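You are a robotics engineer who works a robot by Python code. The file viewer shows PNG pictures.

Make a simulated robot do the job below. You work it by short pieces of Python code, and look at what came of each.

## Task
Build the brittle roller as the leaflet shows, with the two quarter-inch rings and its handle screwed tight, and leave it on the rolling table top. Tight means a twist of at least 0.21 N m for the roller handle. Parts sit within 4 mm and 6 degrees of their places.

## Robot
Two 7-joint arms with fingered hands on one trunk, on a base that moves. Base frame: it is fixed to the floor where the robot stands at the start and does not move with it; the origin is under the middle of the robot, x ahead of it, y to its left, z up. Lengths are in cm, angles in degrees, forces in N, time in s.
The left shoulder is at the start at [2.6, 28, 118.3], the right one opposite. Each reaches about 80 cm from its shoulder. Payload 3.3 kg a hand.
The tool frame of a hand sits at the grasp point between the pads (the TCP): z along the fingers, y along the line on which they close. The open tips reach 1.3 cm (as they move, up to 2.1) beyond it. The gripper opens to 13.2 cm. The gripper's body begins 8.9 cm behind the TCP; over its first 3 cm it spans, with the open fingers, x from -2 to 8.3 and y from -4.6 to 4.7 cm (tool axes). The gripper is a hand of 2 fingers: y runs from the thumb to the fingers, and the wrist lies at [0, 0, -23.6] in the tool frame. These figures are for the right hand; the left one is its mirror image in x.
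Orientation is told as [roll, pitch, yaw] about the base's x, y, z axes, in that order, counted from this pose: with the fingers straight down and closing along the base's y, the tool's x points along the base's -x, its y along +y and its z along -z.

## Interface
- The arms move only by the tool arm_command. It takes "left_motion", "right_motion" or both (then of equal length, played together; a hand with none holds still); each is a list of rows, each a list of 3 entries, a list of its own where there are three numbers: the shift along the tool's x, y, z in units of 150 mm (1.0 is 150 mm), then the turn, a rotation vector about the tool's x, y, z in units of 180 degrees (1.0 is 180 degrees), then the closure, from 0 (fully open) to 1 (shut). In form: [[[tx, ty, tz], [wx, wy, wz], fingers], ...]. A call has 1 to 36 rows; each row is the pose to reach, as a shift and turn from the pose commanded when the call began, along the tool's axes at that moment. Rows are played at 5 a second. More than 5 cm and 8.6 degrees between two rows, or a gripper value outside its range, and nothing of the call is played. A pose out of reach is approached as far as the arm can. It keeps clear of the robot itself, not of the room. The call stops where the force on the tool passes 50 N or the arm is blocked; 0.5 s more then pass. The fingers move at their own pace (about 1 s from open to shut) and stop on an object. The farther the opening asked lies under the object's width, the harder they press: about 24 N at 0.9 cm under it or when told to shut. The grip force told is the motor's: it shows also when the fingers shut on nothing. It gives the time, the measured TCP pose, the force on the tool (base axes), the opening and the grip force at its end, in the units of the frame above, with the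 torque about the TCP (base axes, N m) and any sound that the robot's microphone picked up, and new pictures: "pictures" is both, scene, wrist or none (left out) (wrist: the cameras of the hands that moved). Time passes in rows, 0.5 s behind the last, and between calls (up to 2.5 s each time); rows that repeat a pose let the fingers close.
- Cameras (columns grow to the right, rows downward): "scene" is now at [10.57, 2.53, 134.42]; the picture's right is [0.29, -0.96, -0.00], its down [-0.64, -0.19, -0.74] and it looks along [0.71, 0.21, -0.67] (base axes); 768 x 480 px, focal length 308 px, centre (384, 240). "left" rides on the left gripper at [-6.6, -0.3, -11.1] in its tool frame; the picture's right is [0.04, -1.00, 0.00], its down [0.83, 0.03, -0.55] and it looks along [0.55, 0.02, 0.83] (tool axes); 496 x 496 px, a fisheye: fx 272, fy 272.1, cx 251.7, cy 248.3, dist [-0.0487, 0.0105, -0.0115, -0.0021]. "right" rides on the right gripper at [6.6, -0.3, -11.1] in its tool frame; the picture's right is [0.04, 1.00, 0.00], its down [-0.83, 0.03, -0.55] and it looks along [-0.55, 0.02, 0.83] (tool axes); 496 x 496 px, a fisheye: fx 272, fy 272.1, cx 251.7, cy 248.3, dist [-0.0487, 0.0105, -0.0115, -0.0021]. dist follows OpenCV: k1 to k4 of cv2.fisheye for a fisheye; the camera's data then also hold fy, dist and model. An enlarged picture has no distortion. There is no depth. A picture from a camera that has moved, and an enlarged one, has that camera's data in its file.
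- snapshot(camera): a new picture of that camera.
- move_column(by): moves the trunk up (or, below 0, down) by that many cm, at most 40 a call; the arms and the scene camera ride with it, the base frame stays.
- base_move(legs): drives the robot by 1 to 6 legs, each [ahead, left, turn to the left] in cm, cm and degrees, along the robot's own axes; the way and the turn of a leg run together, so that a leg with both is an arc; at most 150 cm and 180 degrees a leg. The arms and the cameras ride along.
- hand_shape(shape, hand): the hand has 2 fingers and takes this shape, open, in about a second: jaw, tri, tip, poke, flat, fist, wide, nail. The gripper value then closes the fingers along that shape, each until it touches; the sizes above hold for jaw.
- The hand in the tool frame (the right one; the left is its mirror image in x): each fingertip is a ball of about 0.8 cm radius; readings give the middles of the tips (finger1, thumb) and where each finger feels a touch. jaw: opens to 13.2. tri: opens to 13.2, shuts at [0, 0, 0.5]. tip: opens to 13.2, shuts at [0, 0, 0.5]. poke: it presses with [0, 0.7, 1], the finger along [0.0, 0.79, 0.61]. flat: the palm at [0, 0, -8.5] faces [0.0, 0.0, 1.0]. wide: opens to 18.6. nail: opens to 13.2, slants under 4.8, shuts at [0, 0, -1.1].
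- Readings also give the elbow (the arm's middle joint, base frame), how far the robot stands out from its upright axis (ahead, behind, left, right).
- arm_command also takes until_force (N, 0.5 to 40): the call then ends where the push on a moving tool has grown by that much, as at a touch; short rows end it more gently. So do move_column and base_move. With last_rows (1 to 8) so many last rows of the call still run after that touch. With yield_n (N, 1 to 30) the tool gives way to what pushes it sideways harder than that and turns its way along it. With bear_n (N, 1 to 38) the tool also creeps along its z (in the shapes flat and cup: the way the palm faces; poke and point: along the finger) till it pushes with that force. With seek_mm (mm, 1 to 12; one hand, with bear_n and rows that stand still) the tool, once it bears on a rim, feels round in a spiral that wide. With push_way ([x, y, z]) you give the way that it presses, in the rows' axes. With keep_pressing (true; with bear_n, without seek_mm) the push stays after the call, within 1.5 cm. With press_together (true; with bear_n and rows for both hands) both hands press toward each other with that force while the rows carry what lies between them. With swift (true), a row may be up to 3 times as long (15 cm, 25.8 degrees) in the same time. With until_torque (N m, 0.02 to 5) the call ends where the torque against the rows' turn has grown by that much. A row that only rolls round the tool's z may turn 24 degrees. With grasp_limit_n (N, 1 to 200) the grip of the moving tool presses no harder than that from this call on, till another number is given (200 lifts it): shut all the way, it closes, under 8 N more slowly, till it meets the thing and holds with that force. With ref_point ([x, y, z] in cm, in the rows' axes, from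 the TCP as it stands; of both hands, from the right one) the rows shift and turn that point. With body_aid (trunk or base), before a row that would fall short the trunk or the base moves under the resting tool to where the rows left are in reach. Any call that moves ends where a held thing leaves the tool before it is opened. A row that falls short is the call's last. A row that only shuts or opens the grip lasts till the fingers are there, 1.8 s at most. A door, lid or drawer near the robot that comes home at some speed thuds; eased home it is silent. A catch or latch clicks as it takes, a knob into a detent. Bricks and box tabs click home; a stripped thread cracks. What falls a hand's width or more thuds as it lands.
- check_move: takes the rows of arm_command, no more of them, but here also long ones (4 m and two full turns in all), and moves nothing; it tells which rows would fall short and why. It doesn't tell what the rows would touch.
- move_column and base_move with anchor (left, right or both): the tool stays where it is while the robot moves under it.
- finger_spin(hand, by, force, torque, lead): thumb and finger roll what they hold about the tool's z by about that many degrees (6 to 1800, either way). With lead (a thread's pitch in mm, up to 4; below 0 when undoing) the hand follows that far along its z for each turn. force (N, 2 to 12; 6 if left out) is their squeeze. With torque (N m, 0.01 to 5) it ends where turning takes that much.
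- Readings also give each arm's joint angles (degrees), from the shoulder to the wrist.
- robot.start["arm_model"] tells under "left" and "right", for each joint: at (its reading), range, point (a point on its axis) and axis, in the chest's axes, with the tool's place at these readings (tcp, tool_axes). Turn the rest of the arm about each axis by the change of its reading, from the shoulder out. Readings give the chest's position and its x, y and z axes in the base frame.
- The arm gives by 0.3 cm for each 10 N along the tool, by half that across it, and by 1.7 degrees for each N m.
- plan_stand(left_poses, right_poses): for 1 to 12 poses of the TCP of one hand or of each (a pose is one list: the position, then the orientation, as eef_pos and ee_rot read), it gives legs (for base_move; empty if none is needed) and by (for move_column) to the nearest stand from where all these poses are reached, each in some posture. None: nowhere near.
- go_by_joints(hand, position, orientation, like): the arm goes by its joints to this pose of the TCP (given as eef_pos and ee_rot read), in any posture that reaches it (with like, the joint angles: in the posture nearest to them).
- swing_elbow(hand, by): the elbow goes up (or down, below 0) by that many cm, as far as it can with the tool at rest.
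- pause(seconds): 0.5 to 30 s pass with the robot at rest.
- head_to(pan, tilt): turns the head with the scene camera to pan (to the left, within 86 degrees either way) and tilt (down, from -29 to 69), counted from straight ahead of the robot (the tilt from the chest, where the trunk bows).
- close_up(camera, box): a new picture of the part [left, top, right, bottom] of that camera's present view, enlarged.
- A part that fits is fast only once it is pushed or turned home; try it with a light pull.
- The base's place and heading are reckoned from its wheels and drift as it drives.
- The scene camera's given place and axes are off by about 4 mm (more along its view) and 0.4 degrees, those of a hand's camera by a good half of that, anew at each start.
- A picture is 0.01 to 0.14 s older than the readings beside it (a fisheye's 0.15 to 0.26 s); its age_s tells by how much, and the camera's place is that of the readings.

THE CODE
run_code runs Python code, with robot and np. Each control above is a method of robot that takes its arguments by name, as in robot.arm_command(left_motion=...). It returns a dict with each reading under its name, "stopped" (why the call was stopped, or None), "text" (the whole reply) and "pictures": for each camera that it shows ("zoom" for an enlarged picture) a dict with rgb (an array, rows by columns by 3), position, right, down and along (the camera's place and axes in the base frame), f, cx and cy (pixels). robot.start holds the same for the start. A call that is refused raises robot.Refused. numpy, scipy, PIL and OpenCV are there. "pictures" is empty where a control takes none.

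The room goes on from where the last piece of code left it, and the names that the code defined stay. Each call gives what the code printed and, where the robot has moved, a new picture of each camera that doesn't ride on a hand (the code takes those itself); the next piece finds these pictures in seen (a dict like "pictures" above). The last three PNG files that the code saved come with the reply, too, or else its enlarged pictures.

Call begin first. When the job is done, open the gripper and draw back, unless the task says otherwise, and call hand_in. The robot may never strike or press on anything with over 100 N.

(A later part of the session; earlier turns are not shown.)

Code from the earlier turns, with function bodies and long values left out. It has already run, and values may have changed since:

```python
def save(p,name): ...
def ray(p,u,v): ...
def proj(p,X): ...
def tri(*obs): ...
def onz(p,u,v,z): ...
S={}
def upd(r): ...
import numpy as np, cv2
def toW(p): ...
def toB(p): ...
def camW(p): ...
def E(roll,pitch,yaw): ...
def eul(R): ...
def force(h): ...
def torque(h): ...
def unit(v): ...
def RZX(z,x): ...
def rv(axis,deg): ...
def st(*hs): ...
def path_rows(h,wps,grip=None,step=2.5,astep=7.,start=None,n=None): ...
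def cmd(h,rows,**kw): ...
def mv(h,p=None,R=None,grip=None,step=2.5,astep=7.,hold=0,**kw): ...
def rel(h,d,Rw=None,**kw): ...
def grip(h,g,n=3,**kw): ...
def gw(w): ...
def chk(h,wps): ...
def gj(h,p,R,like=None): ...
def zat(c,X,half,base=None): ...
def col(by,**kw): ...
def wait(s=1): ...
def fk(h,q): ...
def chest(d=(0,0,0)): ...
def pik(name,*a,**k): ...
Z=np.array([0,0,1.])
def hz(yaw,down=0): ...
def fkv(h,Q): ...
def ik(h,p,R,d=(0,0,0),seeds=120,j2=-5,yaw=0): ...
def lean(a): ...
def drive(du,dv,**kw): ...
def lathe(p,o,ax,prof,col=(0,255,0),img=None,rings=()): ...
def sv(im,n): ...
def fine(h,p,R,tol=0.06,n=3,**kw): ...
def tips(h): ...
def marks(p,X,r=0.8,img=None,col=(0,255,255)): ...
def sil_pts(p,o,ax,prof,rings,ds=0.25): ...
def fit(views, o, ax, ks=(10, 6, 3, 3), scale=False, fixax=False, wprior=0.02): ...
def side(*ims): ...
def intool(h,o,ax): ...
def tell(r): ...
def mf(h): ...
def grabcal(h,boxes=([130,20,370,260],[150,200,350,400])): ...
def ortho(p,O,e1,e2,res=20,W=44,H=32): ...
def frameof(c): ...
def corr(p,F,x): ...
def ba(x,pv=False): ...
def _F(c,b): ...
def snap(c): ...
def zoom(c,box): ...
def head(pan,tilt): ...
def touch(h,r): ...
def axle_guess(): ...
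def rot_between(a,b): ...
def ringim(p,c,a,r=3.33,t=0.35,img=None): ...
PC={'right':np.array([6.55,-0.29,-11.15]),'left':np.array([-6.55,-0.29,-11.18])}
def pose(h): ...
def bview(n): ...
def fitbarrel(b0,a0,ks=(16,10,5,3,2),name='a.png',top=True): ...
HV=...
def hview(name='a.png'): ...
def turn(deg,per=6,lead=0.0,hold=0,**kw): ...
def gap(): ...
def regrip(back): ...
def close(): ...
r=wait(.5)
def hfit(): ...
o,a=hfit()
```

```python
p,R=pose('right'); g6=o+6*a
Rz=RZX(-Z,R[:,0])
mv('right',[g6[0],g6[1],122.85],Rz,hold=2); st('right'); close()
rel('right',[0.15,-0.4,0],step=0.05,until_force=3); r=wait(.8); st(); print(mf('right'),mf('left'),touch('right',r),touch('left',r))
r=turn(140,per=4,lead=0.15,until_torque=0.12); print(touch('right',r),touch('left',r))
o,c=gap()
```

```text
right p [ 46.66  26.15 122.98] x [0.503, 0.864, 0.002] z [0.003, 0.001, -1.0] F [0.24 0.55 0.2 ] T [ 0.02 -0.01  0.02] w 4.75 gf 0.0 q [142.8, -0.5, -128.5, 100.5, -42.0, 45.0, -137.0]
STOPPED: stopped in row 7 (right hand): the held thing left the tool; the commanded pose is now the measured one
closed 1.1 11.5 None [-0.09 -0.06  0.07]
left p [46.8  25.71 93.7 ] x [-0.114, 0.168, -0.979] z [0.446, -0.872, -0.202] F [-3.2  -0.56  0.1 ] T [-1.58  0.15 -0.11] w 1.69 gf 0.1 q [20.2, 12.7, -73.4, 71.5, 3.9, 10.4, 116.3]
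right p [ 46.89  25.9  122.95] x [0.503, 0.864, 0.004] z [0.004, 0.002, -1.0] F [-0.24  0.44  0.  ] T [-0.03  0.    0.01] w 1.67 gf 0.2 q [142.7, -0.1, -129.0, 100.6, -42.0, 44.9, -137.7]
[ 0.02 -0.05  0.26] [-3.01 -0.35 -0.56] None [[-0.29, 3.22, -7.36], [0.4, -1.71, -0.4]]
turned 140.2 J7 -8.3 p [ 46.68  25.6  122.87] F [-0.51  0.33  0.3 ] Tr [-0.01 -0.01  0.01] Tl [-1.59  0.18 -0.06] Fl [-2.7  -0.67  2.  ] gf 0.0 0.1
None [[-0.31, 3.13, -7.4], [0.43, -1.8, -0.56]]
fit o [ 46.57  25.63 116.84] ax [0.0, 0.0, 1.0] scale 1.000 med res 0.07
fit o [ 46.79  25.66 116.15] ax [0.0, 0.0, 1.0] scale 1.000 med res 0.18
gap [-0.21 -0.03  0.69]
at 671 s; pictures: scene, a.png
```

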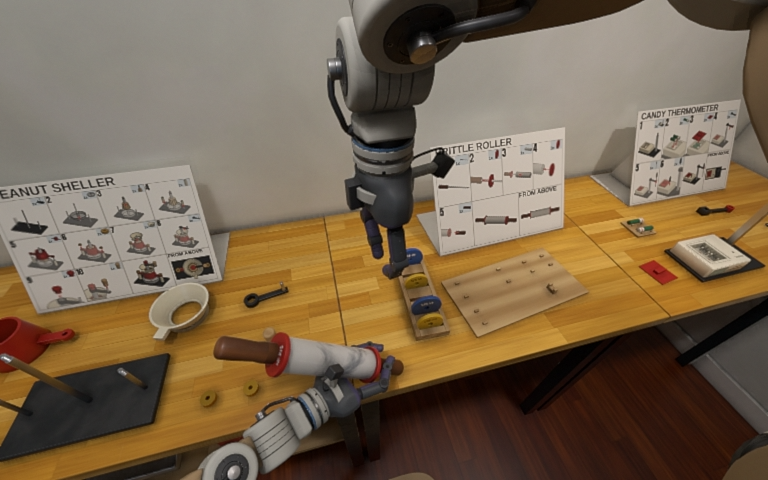

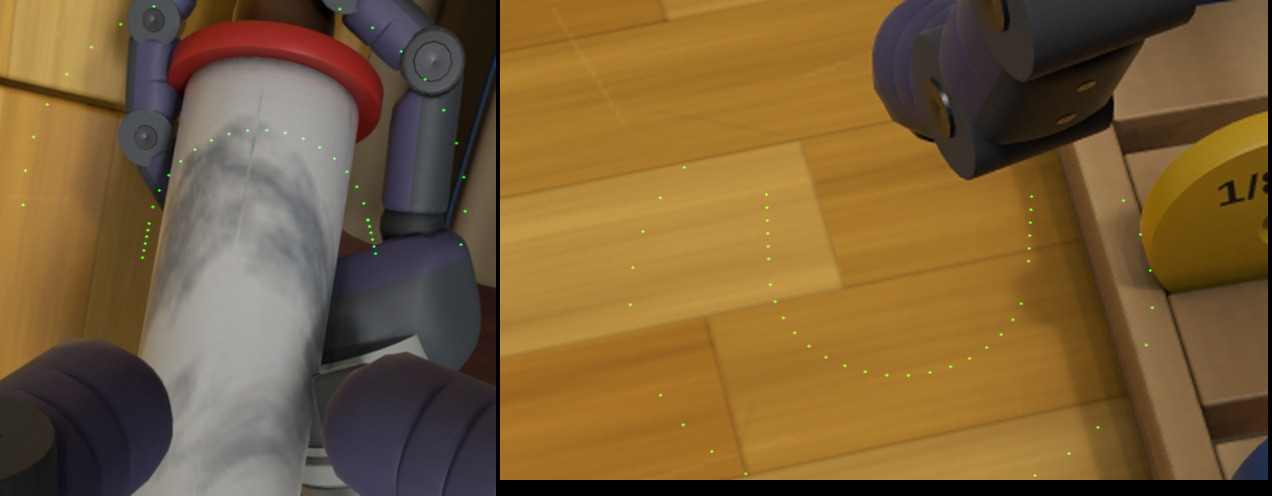

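```python
st(); print(S['left_fingertips'],S['left_touch'])
sc=snap('scene'); s1=zoom('scene',[195,305,435,455]); save(s1,'a.png')
wl=snap('left'); wr=snap('right'); sv(side(wl['rgb'],wr['rgb']),'b.png')
s2=zoom('scene',[305,325,425,400]); save(s2,'c.png')
```

```text
left p [46.76 25.68 93.69] x [-0.113, 0.166, -0.98] z [0.446, -0.873, -0.199] F [-2.7  -0.67  2.  ] T [-1.59  0.18 -0.06] w 1.49 gf 0.1 q [20.2, 12.7, -73.4, 71.5, 4.0, 10.5, 116.3]
right p [ 46.68  25.6  122.87] x [0.167, -0.986, 0.002] z [0.005, -0.001, -1.0] F [-0.51  0.33  0.3 ] T [-0.01 -0.01  0.01] w 1.67 gf 0.0 q [129.6, 5.2, -109.3, 96.4, -70.3, 36.9, -8.3]
[[-0.03, 1.64, 0.45], [-0.02, -1.65, 0.64]] [[-0.31, 3.13, -7.4], [0.43, -1.8, -0.56]]
at 671 s; pictures: a.png, b.png, c.png
```

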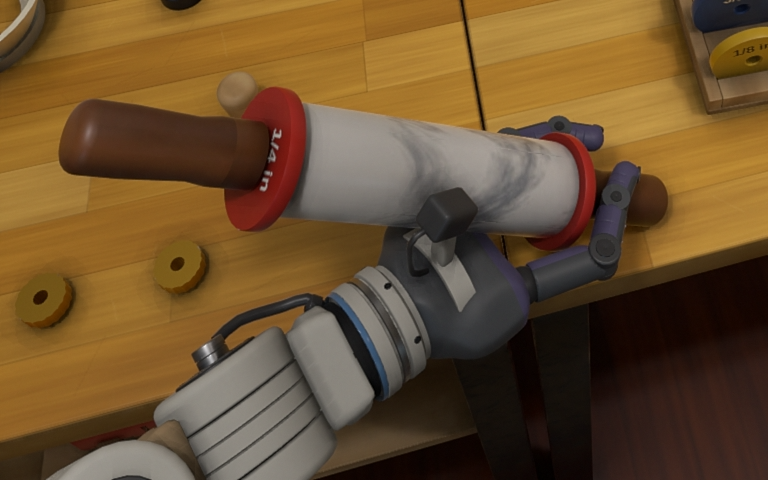

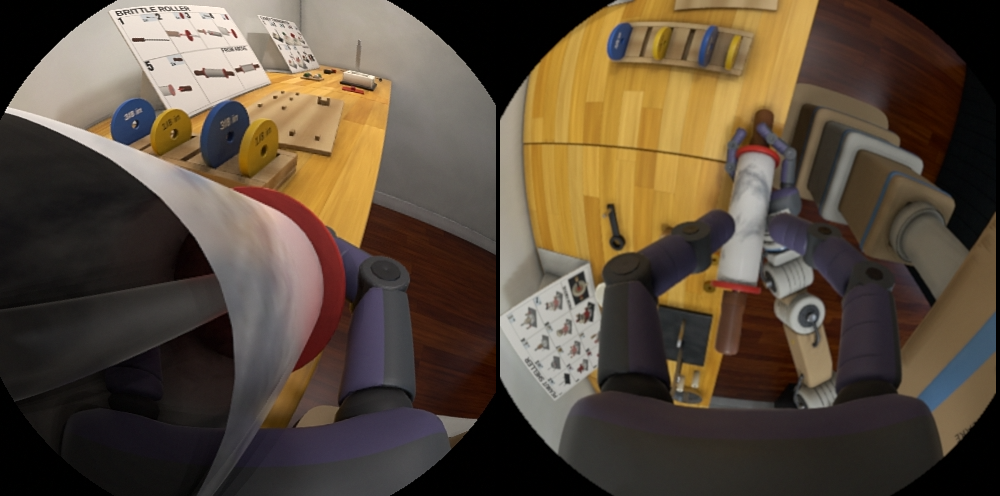

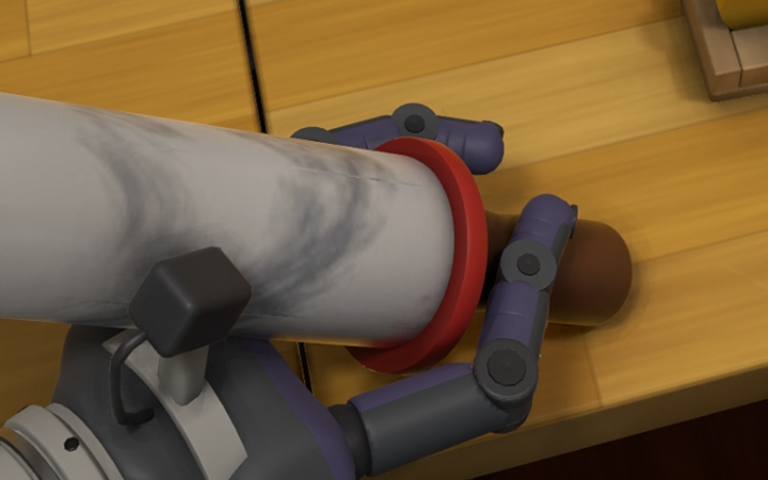

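```python
w1=zoom('right',[150,95,350,365]); s1=zoom('scene',[195,305,435,455])
sv(side(w1['rgb'],s1['rgb']),'a.png')
print(w1['rgb'].shape)
pL,RL_=pose('left'); print('left cam',pL+RL_@PC['left'],'touch',[pL+RL_@np.array(t) for t in S['left_touch']],'tips',tips('left'))
```

```text
(496, 496, 3)
left cam [ 42.27  34.22 102.34] touch [array([46.28, 33.53, 95.39]), array([44.86, 25.42, 93.42])] tips [[48.42 26.04 93.59]
 [45.58 24.37 93.62]]
at 671 s; pictures: a.png
```

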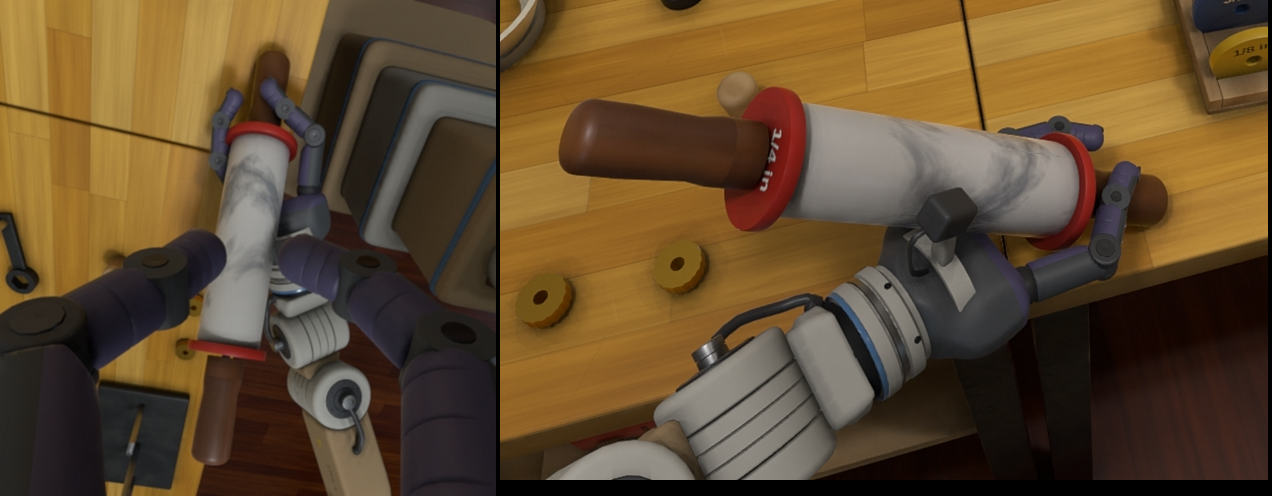

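```python
P1,e1_=tri((w1,228,350),(s1,265,159)); P2,e2_=tri((w1,262,140),(s1,560,190)); P3,e3=tri((w1,209,460),(s1,66,137)); P4,e4=tri((w1,274,58),(s1,660,200))
print(P1,e1_,P2,e2_,P3,e3,P4,e4,np.linalg.norm(P1-P2),np.linalg.norm(P3-P4))
cen=(P1+P2)/2; ar=unit(P1-P2)
ROL=[(-17.6,1.56),(-16.4,1.6),(-12.8,1.47),(-11.6,1.6),(-10.5,1.6),(-10.4,None),(-8.3,2.73),(8.3,2.73),(8.4,None),(10.6,1.6),(11.7,1.6),(12.9,1.47),(16.5,1.6),(17.7,1.56)]
RRG=[(9.05,3.3,-70,70),(9.75,3.3,-70,70),(-9.05,3.3,-70,70),(-9.75,3.3,-70,70)]
cen,ar,ims=fit([(w1,ROL,RRG),(s1,ROL,RRG)],cen,ar,ks=(8,5,3,2))
sv(side(*ims),'a.png'); print('elev',np.degrees(np.arcsin(ar[2])),'butt',cen-18.4*ar,'top',cen+18.5*ar)
for nm,X in [('cam',pL+RL_@PC['left']),('t1',pL+RL_@np.array(S['left_touch'][0])),('t2',pL+RL_@np.array(S['left_touch'][1])),('palm',pL+RL_@[0,0,-8.9]),('wrist',pL+RL_@[0,0,-23.6])]:
    v=X-cen; print(nm,'s',v@ar,'perp',v-ar*(v@ar),np.linalg.norm(v-ar*(v@ar)))
```

```text
[ 45.19  43.24 107.09] [0.02 0.02] [45.27 28.66 94.47] [0.09 0.09] [ 45.26  50.28 112.98] [0.05 0.05] [45.33 22.21 89.03] [0.09 0.09] 19.28517348979773 36.90180199593292
fit o [ 45.26  36.15 101.06] ax [-0.0025, 0.7509, 0.6604] scale 1.000 med res 0.36
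elev 41.33127938362069 butt [45.31 22.34 88.91] top [ 45.22  50.04 113.28]
cam s -0.5943525640931018 perp [-3.   -1.48  1.67] 3.7394208744458157
t1 s -5.7176796944742625 perp [ 1.    1.67 -1.9 ] 2.718176993028375
t2 s -13.101102678673868 perp [-0.43 -0.9   1.02] 1.4221250209633298
palm s -5.717419972006698 perp [-2.48  1.59 -1.82] 3.4661363360294866
wrist s 5.867303815099696 perp [-9.    5.73 -6.54] 12.515062541422138
at 671 s; pictures: a.png
```

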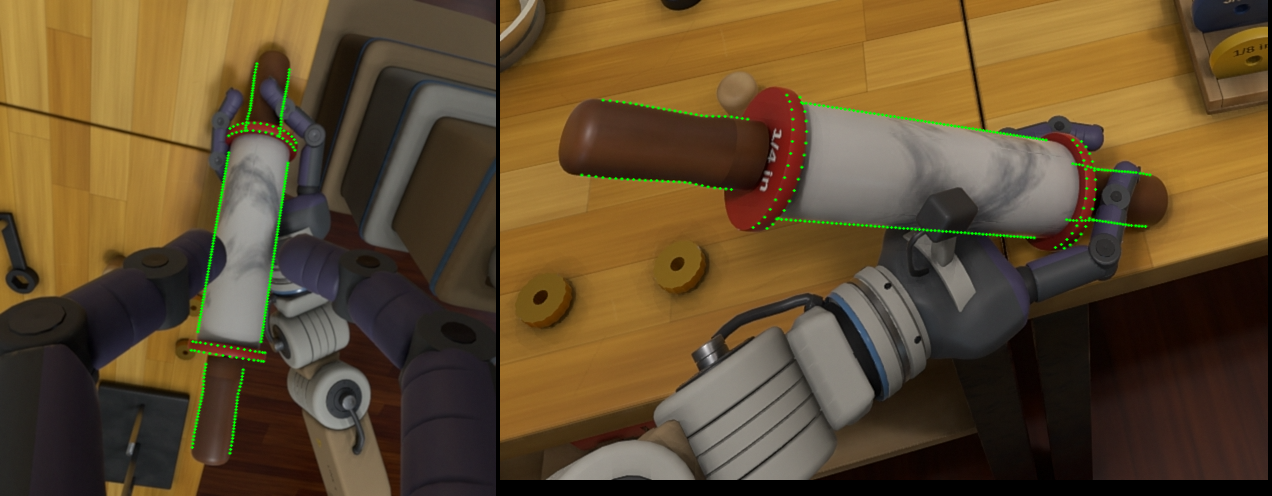

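```python
U=np.array([1.,0,0]); Vv=np.array([0,1.,0])
dn=unit(np.cross(ar,U)); dn=dn if dn[2]<0 else -dn; print(dn)
Gp=cen+6*ar
Rg=RZX(dn,-ar)
pik('R barrel','right',Gp-0.25*dn,Rg)
pik('R pre','right',Gp-7*dn,Rg)
pik('R lower','right',cen-13.8*ar,RZX([0,0.4,-0.92],-ar))
for nm,zz in [('down',-Z),('lean15',hz(0,75)),('lean30',hz(0,60)),('right20',hz(-90,70)),('mix',hz(-45,62))]:
    for xs in(1,-1):
        pik('L upper %s cam %s'%(nm,'+v' if xs<0 else '-v'),'left',cen+15.5*ar,RZX(zz,xs*Vv))
```

```text
[ 0.    0.66 -0.75]
R barrel 
    m 22 [ 74.  17. -91.  98. -46.  -6. -18.] elbow [ 40.   1. 130.]
    m 9 [ 103.    4. -138.  101.   -1.    2.    6.] elbow [ 42.   7. 143.]
R pre 
    m 31 [ 82.  26. -90. 108. -48.  -1. -12.] elbow [ 40.  -3. 134.]
R lower 
    m 32 [ 66.  27. -97.  91. -51. -10. -33.] elbow [ 37.  -4. 126.]
L upper down cam -v 
    m 3 [ 126.    4. -132.  110.  -43.   23. -169.] elbow [ 37.  63. 154.]
L upper down cam +v 
    m 17 [ 113.   12. -112.  107.  -67.   16.    4.] elbow [ 40.  66. 148.]
L upper lean15 cam -v 
    m 13 [ 120.    9. -118.  123.  -61.   -1. -159.] elbow [ 38.  65. 151.]
L upper lean15 cam +v 
    m 16 [ 115.   11. -112.  123.  -68.   -2.   20.] elbow [ 39.  66. 149.]
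L upper lean30 cam -v 
    m 5 [ 117.    0. -117.  135.  -72.  -20. -138.] elbow [ 39.  61. 150.]
L upper lean30 cam +v 
    m 7 [ 114.    2. -113.  135.  -77.  -21.   42.] elbow [ 39.  61. 149.]
L upper right20 cam -v 
    m 0 [ 95.  34. -92. 114. -69.   8. 172.] elbow [ 38.  77. 140.]
L upper right20 cam +v 
    m 28 [ 107.   33. -109.  116.  -55.   11.   -5.] elbow [ 37.  76. 145.]
L upper mix cam -v none
L upper mix cam +v 
    m 9 [ 99.  36. -99. 135. -65. -20.   2.] elbow [ 37.  78. 141.]
at 671 s; pictures: none, as the robot has not moved
```

```python
def ok(): 
    assert not S.get('stopped'), S['stopped']
mv('right',Gp-8*dn,Rg,grip=gw(7.3),step=1.2,astep=4,until_force=3); ok(); wait(.5); st()
w=snap('right'); w1=zat('right',cen+3*ar,115,w); s1=zat('scene',cen+3*ar,60)
cen,ar,ims=fit([(w1,ROL,RRG),(s1,ROL,RRG)],cen,ar,ks=(6,3,2))
Gp=cen+6.3*ar; pts=[Gp+4.45*U,Gp-4.45*U]
sv(side(marks(w1,pts,img=ims[0]),marks(s1,pts,img=ims[1])),'a.png')
```

```text
left p [46.79 25.67 93.69] x [-0.113, 0.167, -0.979] z [0.446, -0.872, -0.2] F [-2.87  0.17  2.  ] T [-1.55  0.16 -0.05] w 1.59 gf 0.1 q [20.1, 12.6, -73.4, 71.2, 4.1, 10.7, 116.2]
right p [ 45.26  35.48 110.99] x [0.002, -0.748, -0.664] z [-0.002, 0.664, -0.748] F [-0.45 -0.78  0.3 ] T [-0.01  0.   -0.02] w 7.38 gf 0.0 q [93.6, 26.6, -105.2, 111.4, -34.8, 2.1, -5.7]
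fit o [ 45.25  36.15 100.97] ax [-0.0041, 0.7522, 0.6589] scale 1.000 med res 0.25
at 678 s; pictures: scene, a.png
```

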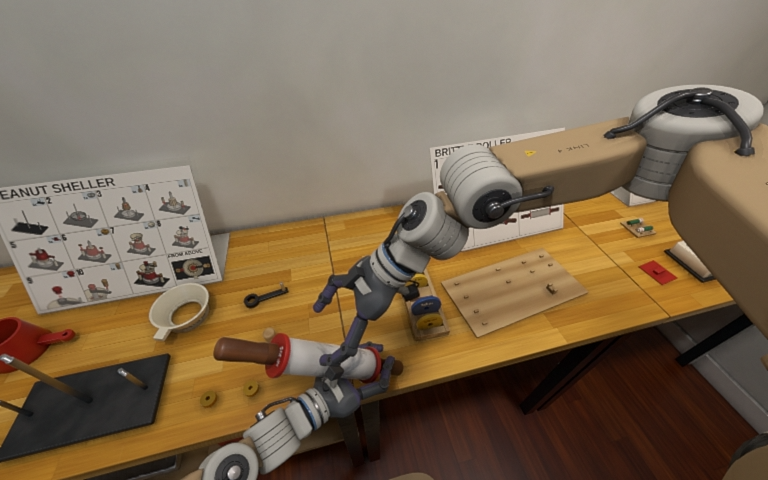

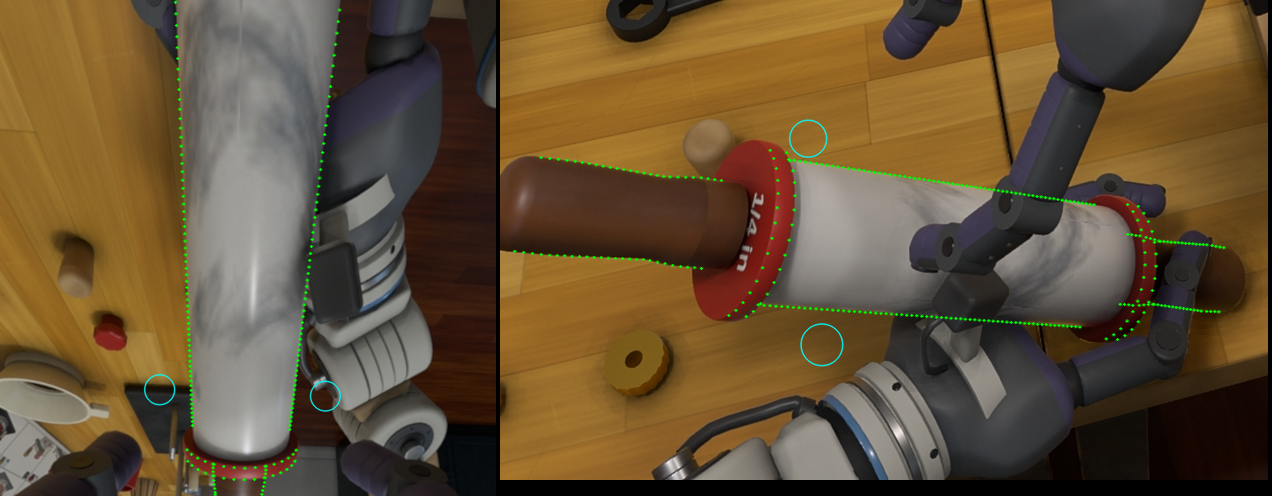

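```python
dn=unit(np.cross(ar,U)); dn=dn if dn[2]<0 else -dn; Rg=RZX(dn,-ar)
gt=Gp-0.25*dn
mv('right',gt-3*dn,Rg,step=0.8,until_force=2.5); ok()
mv('right',gt,Rg,step=0.4,until_force=2.5); ok(); fine('right',gt,Rg,tol=0.1); st('right'); print(gt); ok()
r=cmd('right',[[[0,0,0],[0,0,0],gw(w)] for w in (6.6,6.1,5.7,5.3,4.9,4.5,4.0,3.4,3.4,3.4)],grasp_limit_n=200); st(); print(touch('right',r),S['right_fingertips'],mf('right'),mf('left'))
w=snap('right'); s1=zat('scene',cen+3*ar,60); sv(side(w['rgb'],s1['rgb']),'a.png')
```

```text
right p [ 45.34  40.65 105.32] x [0.006, -0.756, -0.655] z [0.001, 0.655, -0.756] F [ 0.43 -0.52  1.  ] T [-0.02  0.02 -0.01] w 7.38 gf 0.1 q [85.4, 15.2, -107.1, 100.2, -32.0, -2.5, -9.3]
[ 45.23  40.73 105.31]
left p [46.81 25.67 93.8 ] x [-0.113, 0.169, -0.979] z [0.446, -0.872, -0.202] F [-1.95 -0.45  3.5 ] T [-1.58  0.18 -0.09] w 1.51 gf 0.1 q [20.2, 12.6, -73.4, 71.2, 3.9, 10.6, 116.3]
right p [ 45.34  40.66 105.32] x [0.006, -0.756, -0.655] z [0.002, 0.655, -0.756] F [-0.07 -0.41 -0.2 ] T [ 0.03 -0.07 -0.01] w 4.79 gf 23.6 q [85.4, 15.2, -107.1, 100.3, -32.0, -2.6, -9.3]
[[0.0, 2.77, 0.41], [-0.01, -2.65, 0.45]] [[-0.02, 3.11, 0.33], [0.02, -3.16, 0.32]] [-0.38 -0.01 -0.13] [-2.   -0.65  2.72]
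at 687 s; pictures: scene, a.png
```

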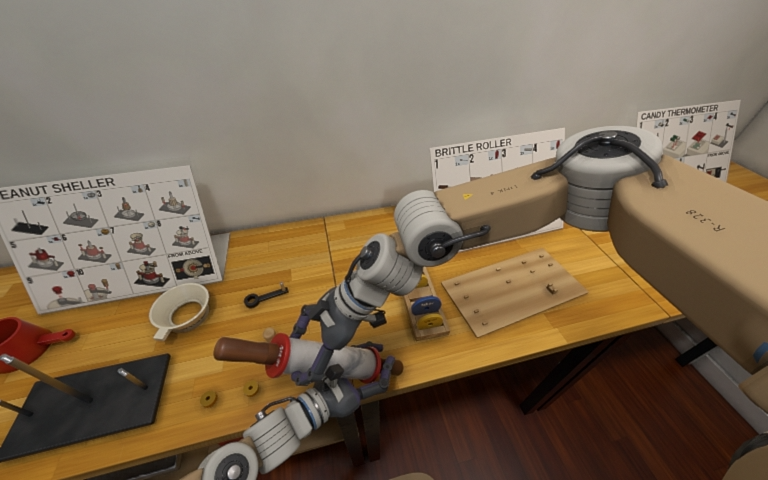

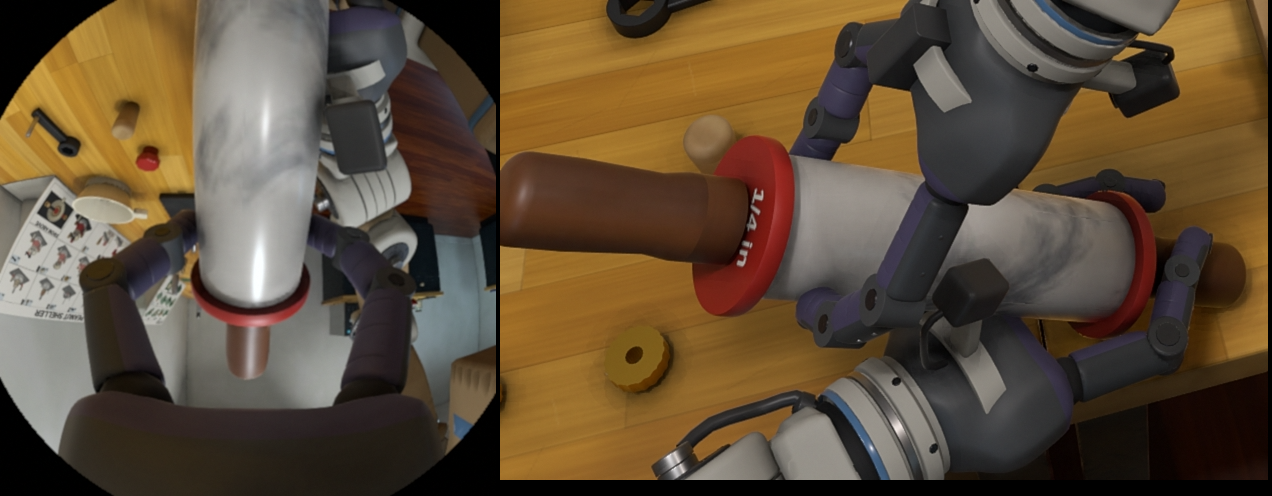

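```python
rel('right',-0.3*dn,step=0.05); ok(); r=wait(.8); st(); print(mf('right'),mf('left'),touch('right',r),touch('left',r))
assert S['right_grasp_force']>20
r=cmd('left',[[[0,0,0],[0,0,0],gw(w)] for w in np.arange(1.8,7.1,0.35)]); r=wait(1); st(); print(mf('right'),mf('left'),touch('right',r),touch('left',r))
w=snap('right'); s1=zat('scene',cen-3*ar,60); sv(side(w['rgb'],s1['rgb']),'a.png')
```

```text
left p [46.77 25.7  93.7 ] x [-0.115, 0.176, -0.978] z [0.445, -0.871, -0.209] F [-2.17 -1.45  3.7 ] T [-1.26  0.22 -0.08] w 1.68 gf 0.1 q [20.4, 12.7, -73.5, 71.6, 3.8, 9.8, 116.2]
right p [ 45.29  40.51 105.56] x [0.004, -0.755, -0.655] z [-0.001, 0.655, -0.755] F [-0.74  0.55 -1.1 ] T [-0.01  0.    0.05] w 4.79 gf 23.7 q [85.6, 15.6, -106.9, 100.7, -32.2, -2.5, -9.2]
[-0.62  0.37 -1.02] [-2.26 -1.89  4.31] [[-0.03, 2.73, 0.42], [0.01, -2.52, 0.44]] [[-0.4, 3.06, -7.51], [0.43, -1.77, -0.4]]
left p [46.7  25.91 93.36] x [-0.11, 0.205, -0.973] z [0.449, -0.863, -0.233] F [ 0.52  2.17 -3.8 ] T [-0.42 -0.08 -0.07] w 6.96 gf 0.1 q [20.4, 13.0, -73.9, 72.4, 3.9, 7.9, 115.3]
right p [ 45.33  40.45 105.46] x [0.004, -0.752, -0.659] z [-0.003, 0.659, -0.752] F [-0.52 -0.43 -5.4 ] T [-0.03 -0.02  0.02] w 4.77 gf 23.7 q [85.3, 15.8, -107.0, 100.9, -31.8, -2.7, -9.5]
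[-0.18 -0.71 -4.81] [ 0.04  2.39 -3.72] [[0.01, 2.73, 0.57], [0.04, -2.63, 0.31]] None
at 695 s; pictures: scene, a.png
```

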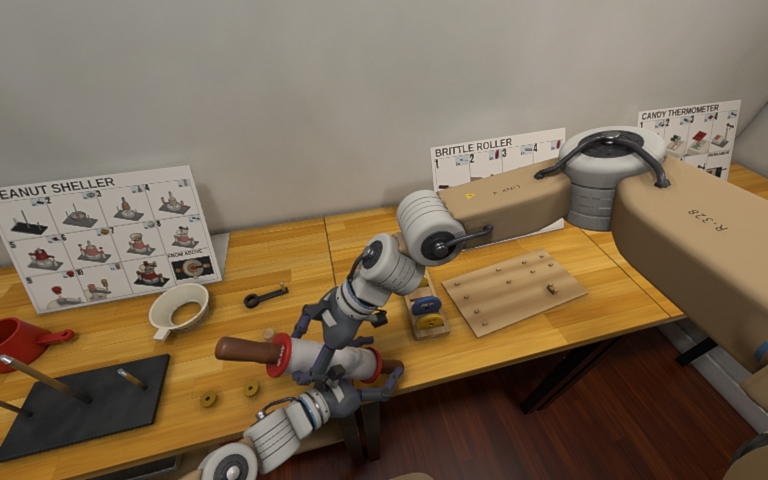

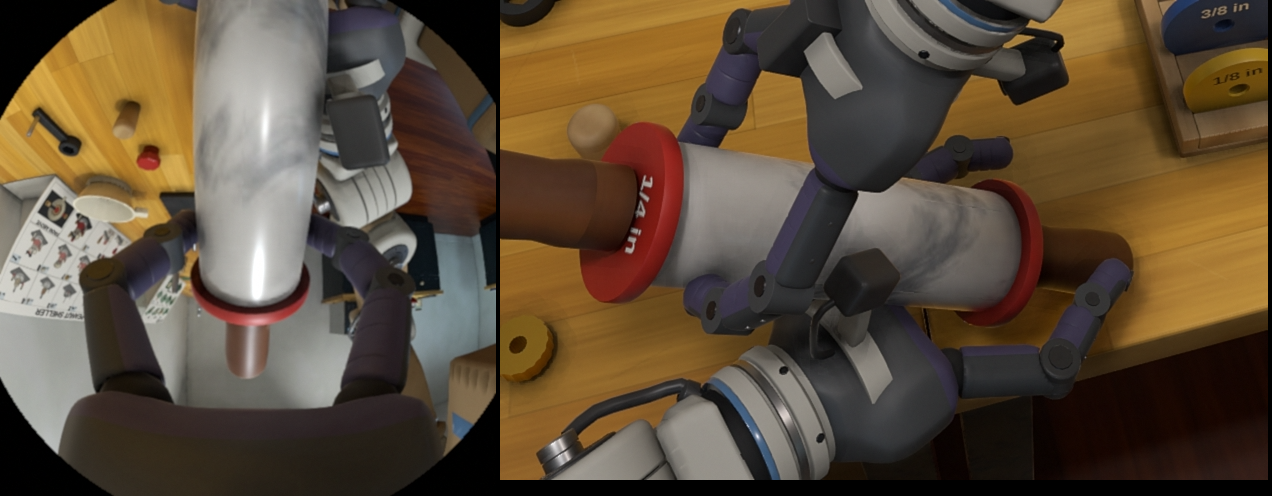

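```python
r=cmd('left',[[[0,0,0],[0,0,0],gw(w)] for w in np.arange(7.5,13.3,0.7)]); 
rel('left',[-0.7,0.4,-0.8],step=0.1); ok(); r=wait(.8); st(); print(mf('right'),mf('left'),touch('right',r),touch('left',r))
assert S['right_grasp_force']>20
rel('left',[-3,1.2,-1.0],step=0.25,until_force=3); r=wait(.8); st(); print(mf('right'),mf('left'),touch('right',r),touch('left',r))
w=snap('right'); s1=zat('scene',cen-3*ar,70); sv(side(w['rgb'],s1['rgb']),'a.png')
```

```text
left p [46.24 26.04 92.43] x [-0.111, 0.217, -0.97] z [0.446, -0.861, -0.244] F [ 0.46 -0.2  -0.6 ] T [0.01 0.03 0.03] w 12.91 gf 0.0 q [19.6, 13.0, -74.0, 71.9, 4.0, 8.1, 114.5]
right p [ 45.32  40.54 105.42] x [0.004, -0.753, -0.658] z [-0.002, 0.658, -0.753] F [-0.88 -0.27 -8.  ] T [-0.03  0.03  0.01] w 4.76 gf 24.3 q [85.3, 15.7, -107.0, 100.8, -31.9, -2.6, -9.4]
[-0.21 -0.03 -8.43] [0.11 0.22 0.07] [[-0.03, 2.68, 0.5], [-0.05, -2.63, 0.41]] None
left p [43.26 27.05 91.61] x [-0.11, 0.216, -0.97] z [0.448, -0.861, -0.242] F [-0.39  0.61 -0.4 ] T [ 0.01 -0.01 -0.03] w 12.91 gf 0.0 q [15.4, 15.7, -74.5, 75.5, 6.1, 8.5, 111.8]
right p [ 45.31  40.54 105.42] x [0.004, -0.753, -0.658] z [-0.002, 0.658, -0.753] F [ 0.59 -0.15 -9.3 ] T [-0.03  0.01 -0.02] w 4.76 gf 23.4 q [85.3, 15.7, -107.0, 100.7, -31.9, -2.5, -9.4]
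[ 0.3  -0.16 -8.59] [-0.01  0.03  0.  ] [[0.04, 2.66, 0.47], [0.08, -2.61, 0.42]] None
at 713 s; pictures: scene, a.png
```

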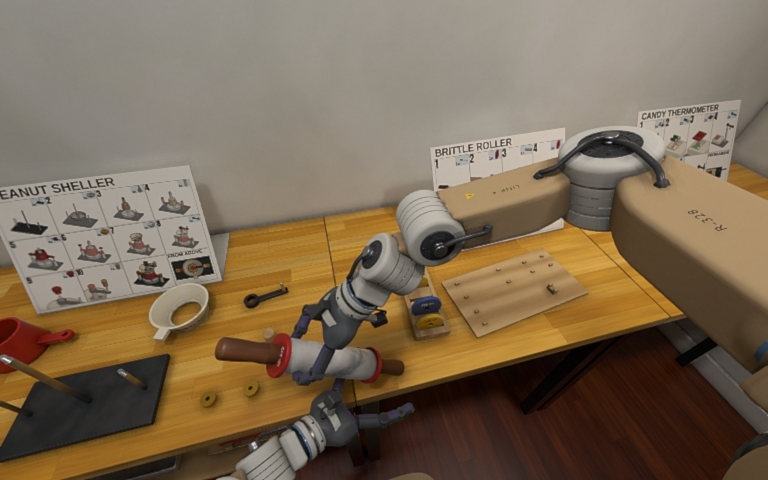

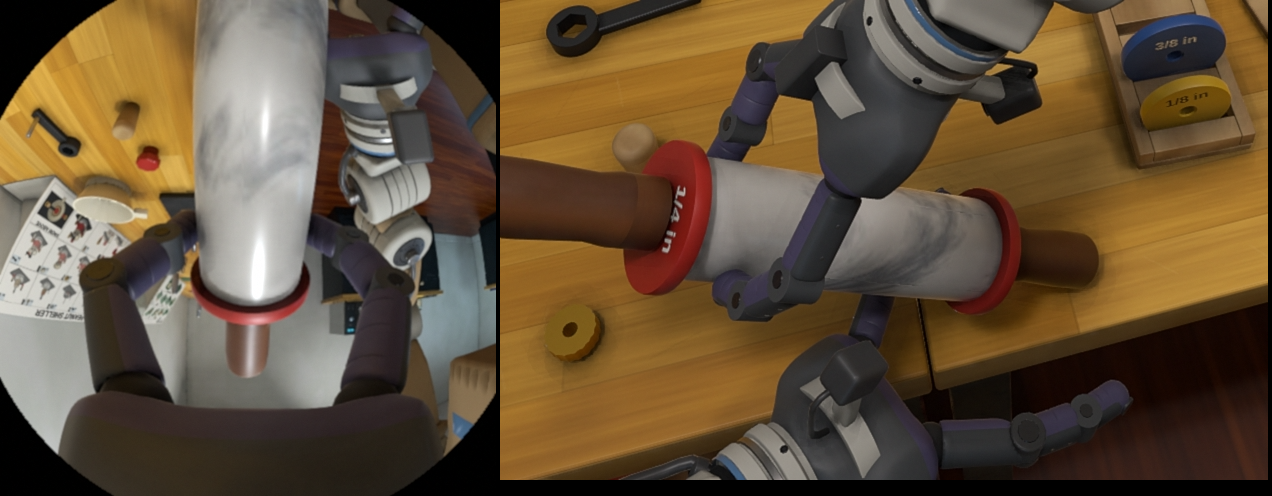

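```python
p,R=pose('left')
wps=[([39,40,91.8],R),([36,54,93],R),([38,60,104],R)]
r=chk('left',wps); assert 'every row' in r['text']
cmd('left',path_rows('left',wps,step=1.3),until_force=3); ok(); st('left')
RU=RZX(hz(-90,72),-Vv)
p,R=pose('left')
wps=[([43,63,114],RZX(hz(-70,55),U)),([45.2,56,121],RU)]
r=chk('left',wps[:1]); print(RU)
```

```text
every row is in reach
left fingertips at the last pose, as now bent (base frame): [[25.1, 66.5, 103.8], [15.9, 55.1, 103.8]]
left p [ 37.8   60.17 103.97] x [-0.111, 0.218, -0.97] z [0.448, -0.86, -0.245] F [ 0.45  0.02 -0.7 ] T [-0.01  0.02 -0.02] w 12.91 gf 0.1 q [1.1, 80.1, -64.9, 111.3, 16.1, 33.6, 130.1]
every row is in reach
left fingertips at the last pose, as now bent (base frame): [[26.5, 60.0, 117.6], [21.5, 71.3, 109.6]]
[[-0.   -1.    0.  ]
 [-0.95 -0.   -0.31]
 [ 0.31 -0.   -0.95]]
at 730 s; pictures: scene
```

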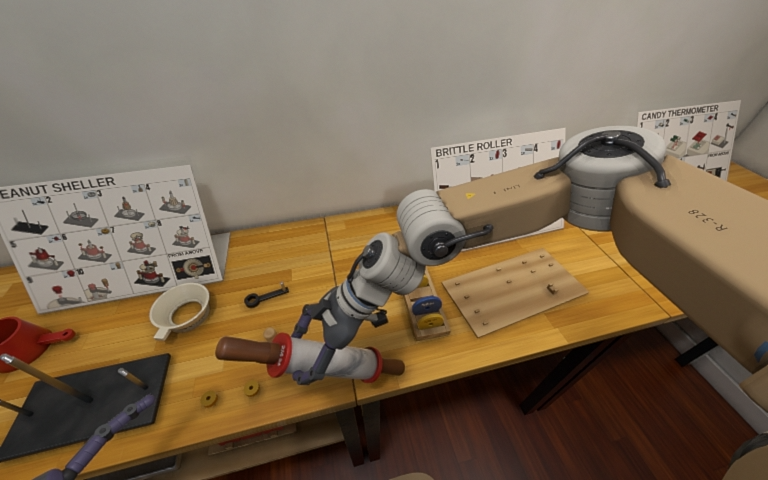

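```python
mv('left',*wps[0],grip=gw(5),astep=6,until_force=4); ok(); st('left')
Hp=cen+15.6*ar
wp=(Hp-8*RU[:,2],RU)
r=chk('left',[wp]); assert 'every row' in r['text']
mv('left',*wp,astep=5,step=1,until_force=4); ok(); r=wait(.6); st(); print(touch('right',r))
w=snap('right'); wl=snap('left'); w1=zat('right',cen+3*ar,115,w); s1=zat('scene',cen+6*ar,60); l1=zat('left',Hp,75,wl)
cen,ar,ims=fit([(w1,ROL,RRG),(s1,ROL,RRG)],cen,ar,ks=(8,5,3,2))
RH=[(10.5,1.6),(11.7,1.6),(12.9,1.47),(16.5,1.6),(17.7,1.56)]
sv(side(ims[1],marks(l1,tips('left'),img=lathe(l1,cen,ar,RH,rings=[(9.8,3.3)]))),'a.png')
```

```text
left p [ 42.85  62.97 113.98] x [0.98, 0.111, 0.166] z [0.2, -0.54, -0.818] F [-0.03 -0.31  0.3 ] T [-0.04  0.02  0.02] w 4.95 gf 0.1 q [51.9, 77.5, -41.2, 129.4, -70.1, 12.9, 55.9]
every row is in reach
left fingertips at the last pose, as now bent (base frame): [[28.1, 53.7, 118.2], [34.1, 56.4, 118.3]]
left p [ 45.31  50.53 118.71] x [0.005, -0.95, 0.311] z [-0.001, -0.311, -0.95] F [0.23 0.77 0.7 ] T [ 0.02  0.04 -0.02] w 4.95 gf 0.0 q [110.4, 37.5, -92.8, 117.2, -72.2, 21.0, -4.5]
right p [ 45.33  40.56 105.34] x [0.003, -0.753, -0.658] z [-0.002, 0.658, -0.753] F [ 0.86  1.7  -6.8 ] T [-0.04 -0.    0.01] w 4.76 gf 23.9 q [85.4, 15.7, -106.9, 101.0, -32.0, -2.7, -9.2]
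[[-0.02, 2.71, 0.56], [0.0, -2.63, 0.35]]
fit o [ 45.37  36.2  100.83] ax [-0.0031, 0.7513, 0.66] scale 1.000 med res 0.11
at 742 s; pictures: scene, a.png
```

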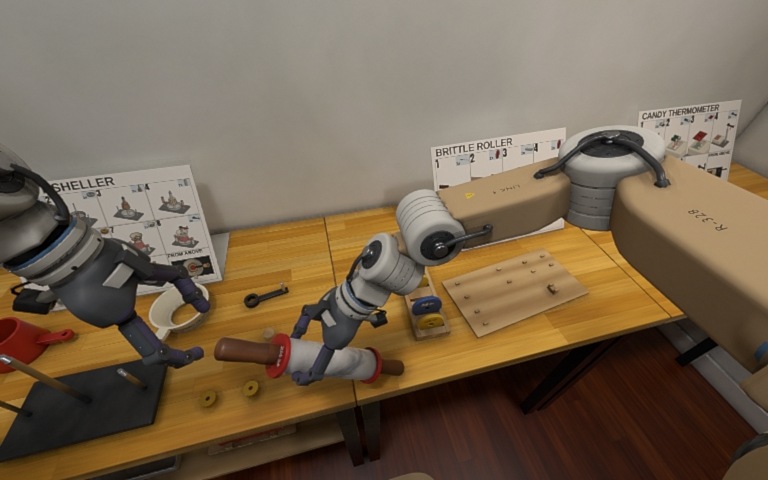

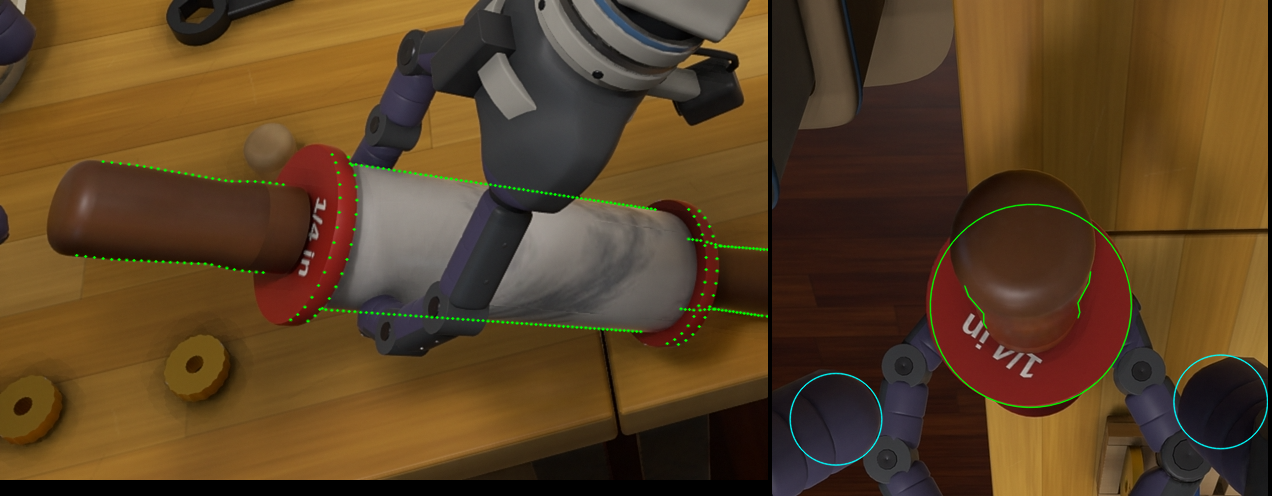

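```python
RU=RZX(-Z,-Vv)
dn=unit(np.cross(ar,U)); dn=dn if dn[2]<0 else -dn
Hp=cen+15.3*ar+0.15*dn+[-0.05,0,0]; gl=Hp-0.38*RU[:,2]
r=chk('left',[(gl+[0,0,6],RU),(gl,RU)]); assert 'every row' in r['text']
mv('left',gl+[0,0,5],RU,astep=3,step=0.8,until_force=3); ok()
mv('left',gl,RU,step=0.4,until_force=2.5); ok(); fine('left',gl,RU,tol=0.1); wait(.5); st(); print(gl)
w=snap('right'); wl=snap('left'); w1=zat('right',cen+3*ar,115,w); s1=zat('scene',cen+9*ar,50); l1=zat('left',Hp,85,wl)
cen,ar,ims=fit([(w1,ROL,RRG),(s1,ROL,RRG)],cen,ar,ks=(6,3,2))
tt=tips('left'); v=tt.mean(0)-cen; print('s',v@ar,'u',v[0]-ar[0]*(v@ar),'below',v@dn)
sv(side(marks(s1,tt,img=ims[1]),marks(l1,tt,img=lathe(l1,cen,ar,RH,rings=[(9.8,3.3)]))),'a.png')
```

```text
every row is in reach
left fingertips at the last pose, as now bent (base frame): [[29.0, 51.4, 110.7], [35.1, 54.0, 110.8]]
left p [ 45.46  47.95 111.18] x [0.003, -1.0, -0.0] z [-0.0, 0.0, -1.0] F [0.2  0.46 0.3 ] T [0.04 0.02 0.02] w 4.95 gf 0.2 q [113.2, 12.0, -111.9, 108.4, -67.1, 16.1, 5.3]
right p [ 45.33  40.51 105.34] x [0.003, -0.753, -0.658] z [-0.002, 0.658, -0.753] F [ 0.2   2.43 -6.3 ] T [ 0.01 -0.02  0.03] w 4.76 gf 24.2 q [85.4, 15.7, -106.9, 100.9, -32.0, -2.7, -9.3]
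[ 45.28  47.8  111.19]
fit o [ 45.38  36.18 100.86] ax [-0.0042, 0.7499, 0.6615] scale 1.000 med res 0.00
s 15.288133346856702 u 0.17380679334902055 below 0.4261647744359934
at 750 s; pictures: scene, a.png
```

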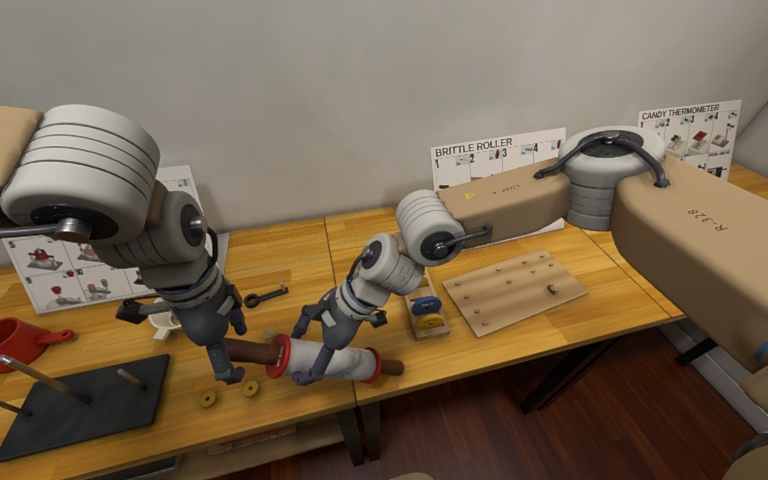

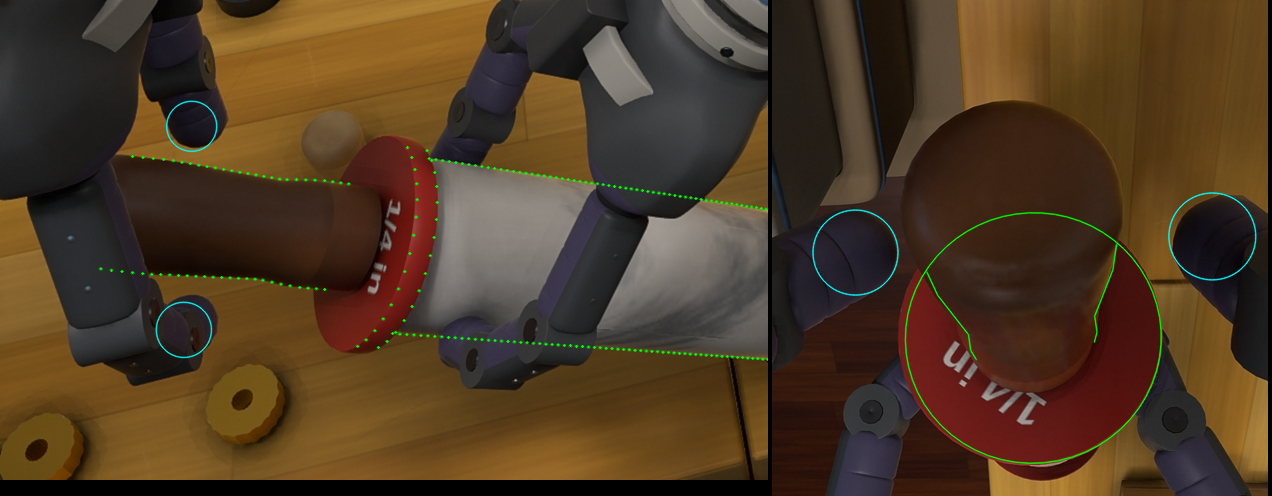

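```python
rel('left',-0.27*U-0.2*dn,step=0.15,hold=1,until_force=2.5); ok()
r=cmd('left',[[[0,0,0],[0,0,0],gw(w)] for w in (4.4,3.9,3.5,3.1,2.6,2.0,1.6,1.6,1.6)],grasp_limit_n=200); ok(); r=wait(1); st(); print(touch('left',r),S['left_fingertips'],mf('left'),mf('right'))
tt=tips('left'); v=tt.mean(0)-cen; print('s',v@ar,'u',v[0]-ar[0]*(v@ar),'below',v@dn)
wl=snap('left'); s1=zat('scene',cen+9*ar,50); l1=zat('left',Hp,85,wl)
sv(side(s1['rgb'],l1['rgb']),'a.png')
```

```text
left p [ 45.13  47.74 111.3 ] x [0.002, -1.0, -0.001] z [-0.002, 0.001, -1.0] F [-0.19  0.3  -0.3 ] T [-0.06  0.01  0.01] w 2.86 gf 24.3 q [113.4, 11.9, -111.5, 109.1, -67.2, 16.0, 6.1]
right p [ 45.37  40.51 105.44] x [0.005, -0.754, -0.657] z [-0.002, 0.657, -0.754] F [ 0.1   0.72 -5.4 ] T [-0.    0.04  0.03] w 4.76 gf 23.7 q [85.4, 15.7, -106.9, 101.0, -32.0, -2.7, -9.3]
[[0.0, 1.51, 0.36], [-0.04, -1.6, 0.37]] [[-0.04, 1.95, 0.41], [-0.05, -2.22, 0.4]] [-0.08 -0.26 -0.06] [-0.08  2.27 -5.43]
s 15.347622176997556 u -0.04793583639969731 below 0.11931777078425736
at 755 s; pictures: scene, a.png
```

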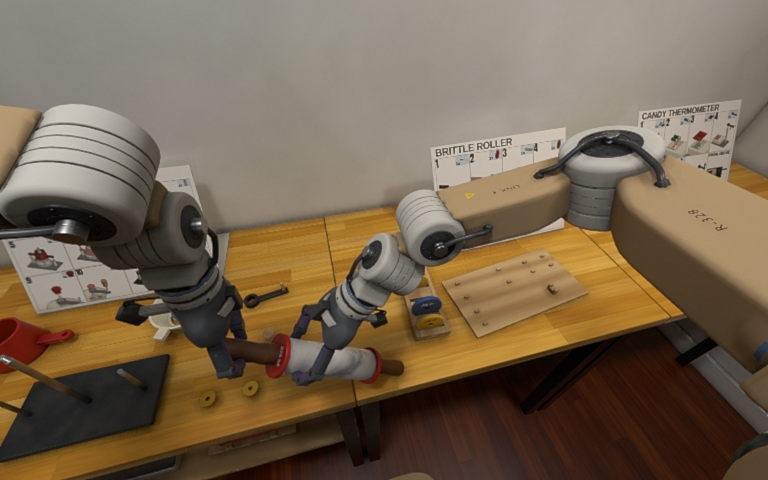

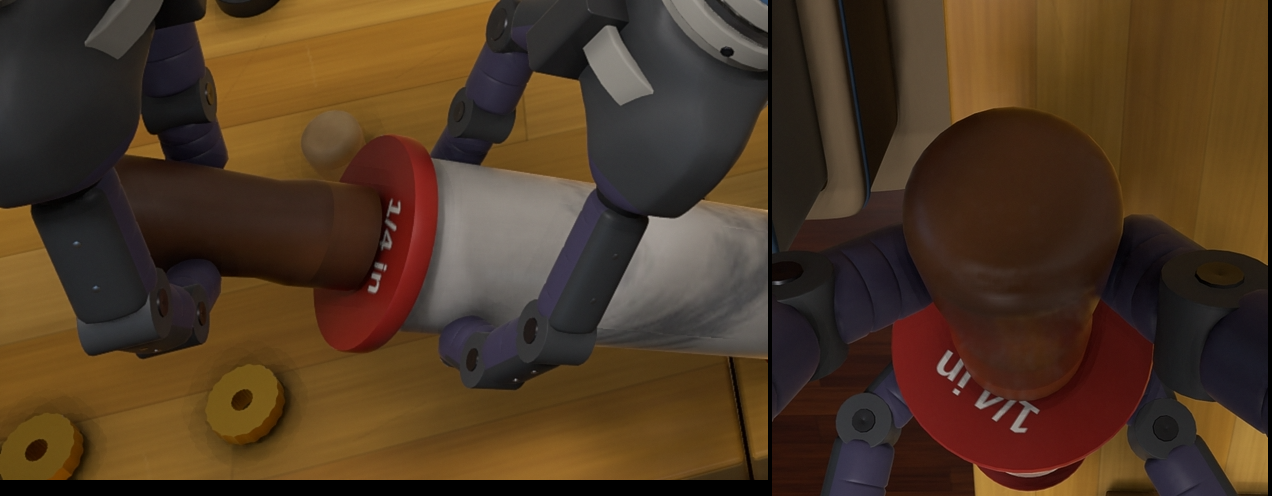

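```python
for i in range(3):
    rel('left',-0.15*dn,step=0.05); ok(); r=wait(1); print(mf('left'),mf('right'),S['left_grasp_force'],S['left_grip_width'],touch('left',r))
    if mf('right')@dn<1: break
r=wait(4); print(mf('left'),mf('right'),S['left_grasp_force'],S['left_grip_width'],touch('left',r),S['left_fingertips'])
```

```text
[ 0.44 -1.22 -1.57] [-0.48  1.14 -4.22] 24.1 2.86 [[0.09, 1.48, 0.36], [0.05, -1.55, 0.43]]
[-0.34  1.73 -0.63] [-0.24 -0.14 -4.11] 24.1 2.86 [[0.04, 1.53, 0.4], [0.01, -1.63, 0.34]]
[ 0.86  0.35 -4.08] [-0.81 -0.3  -3.18] 24.2 2.86 [[0.02, 1.46, 0.43], [0.06, -1.62, 0.42]]
[ 0.85  0.26 -3.5 ] [-0.86 -0.3  -2.95] 23.9 2.86 [[0.03, 1.5, 0.38], [-0.03, -1.6, 0.39]] [[-0.04, 1.95, 0.41], [-0.05, -2.22, 0.4]]
at 764 s; pictures: scene
```

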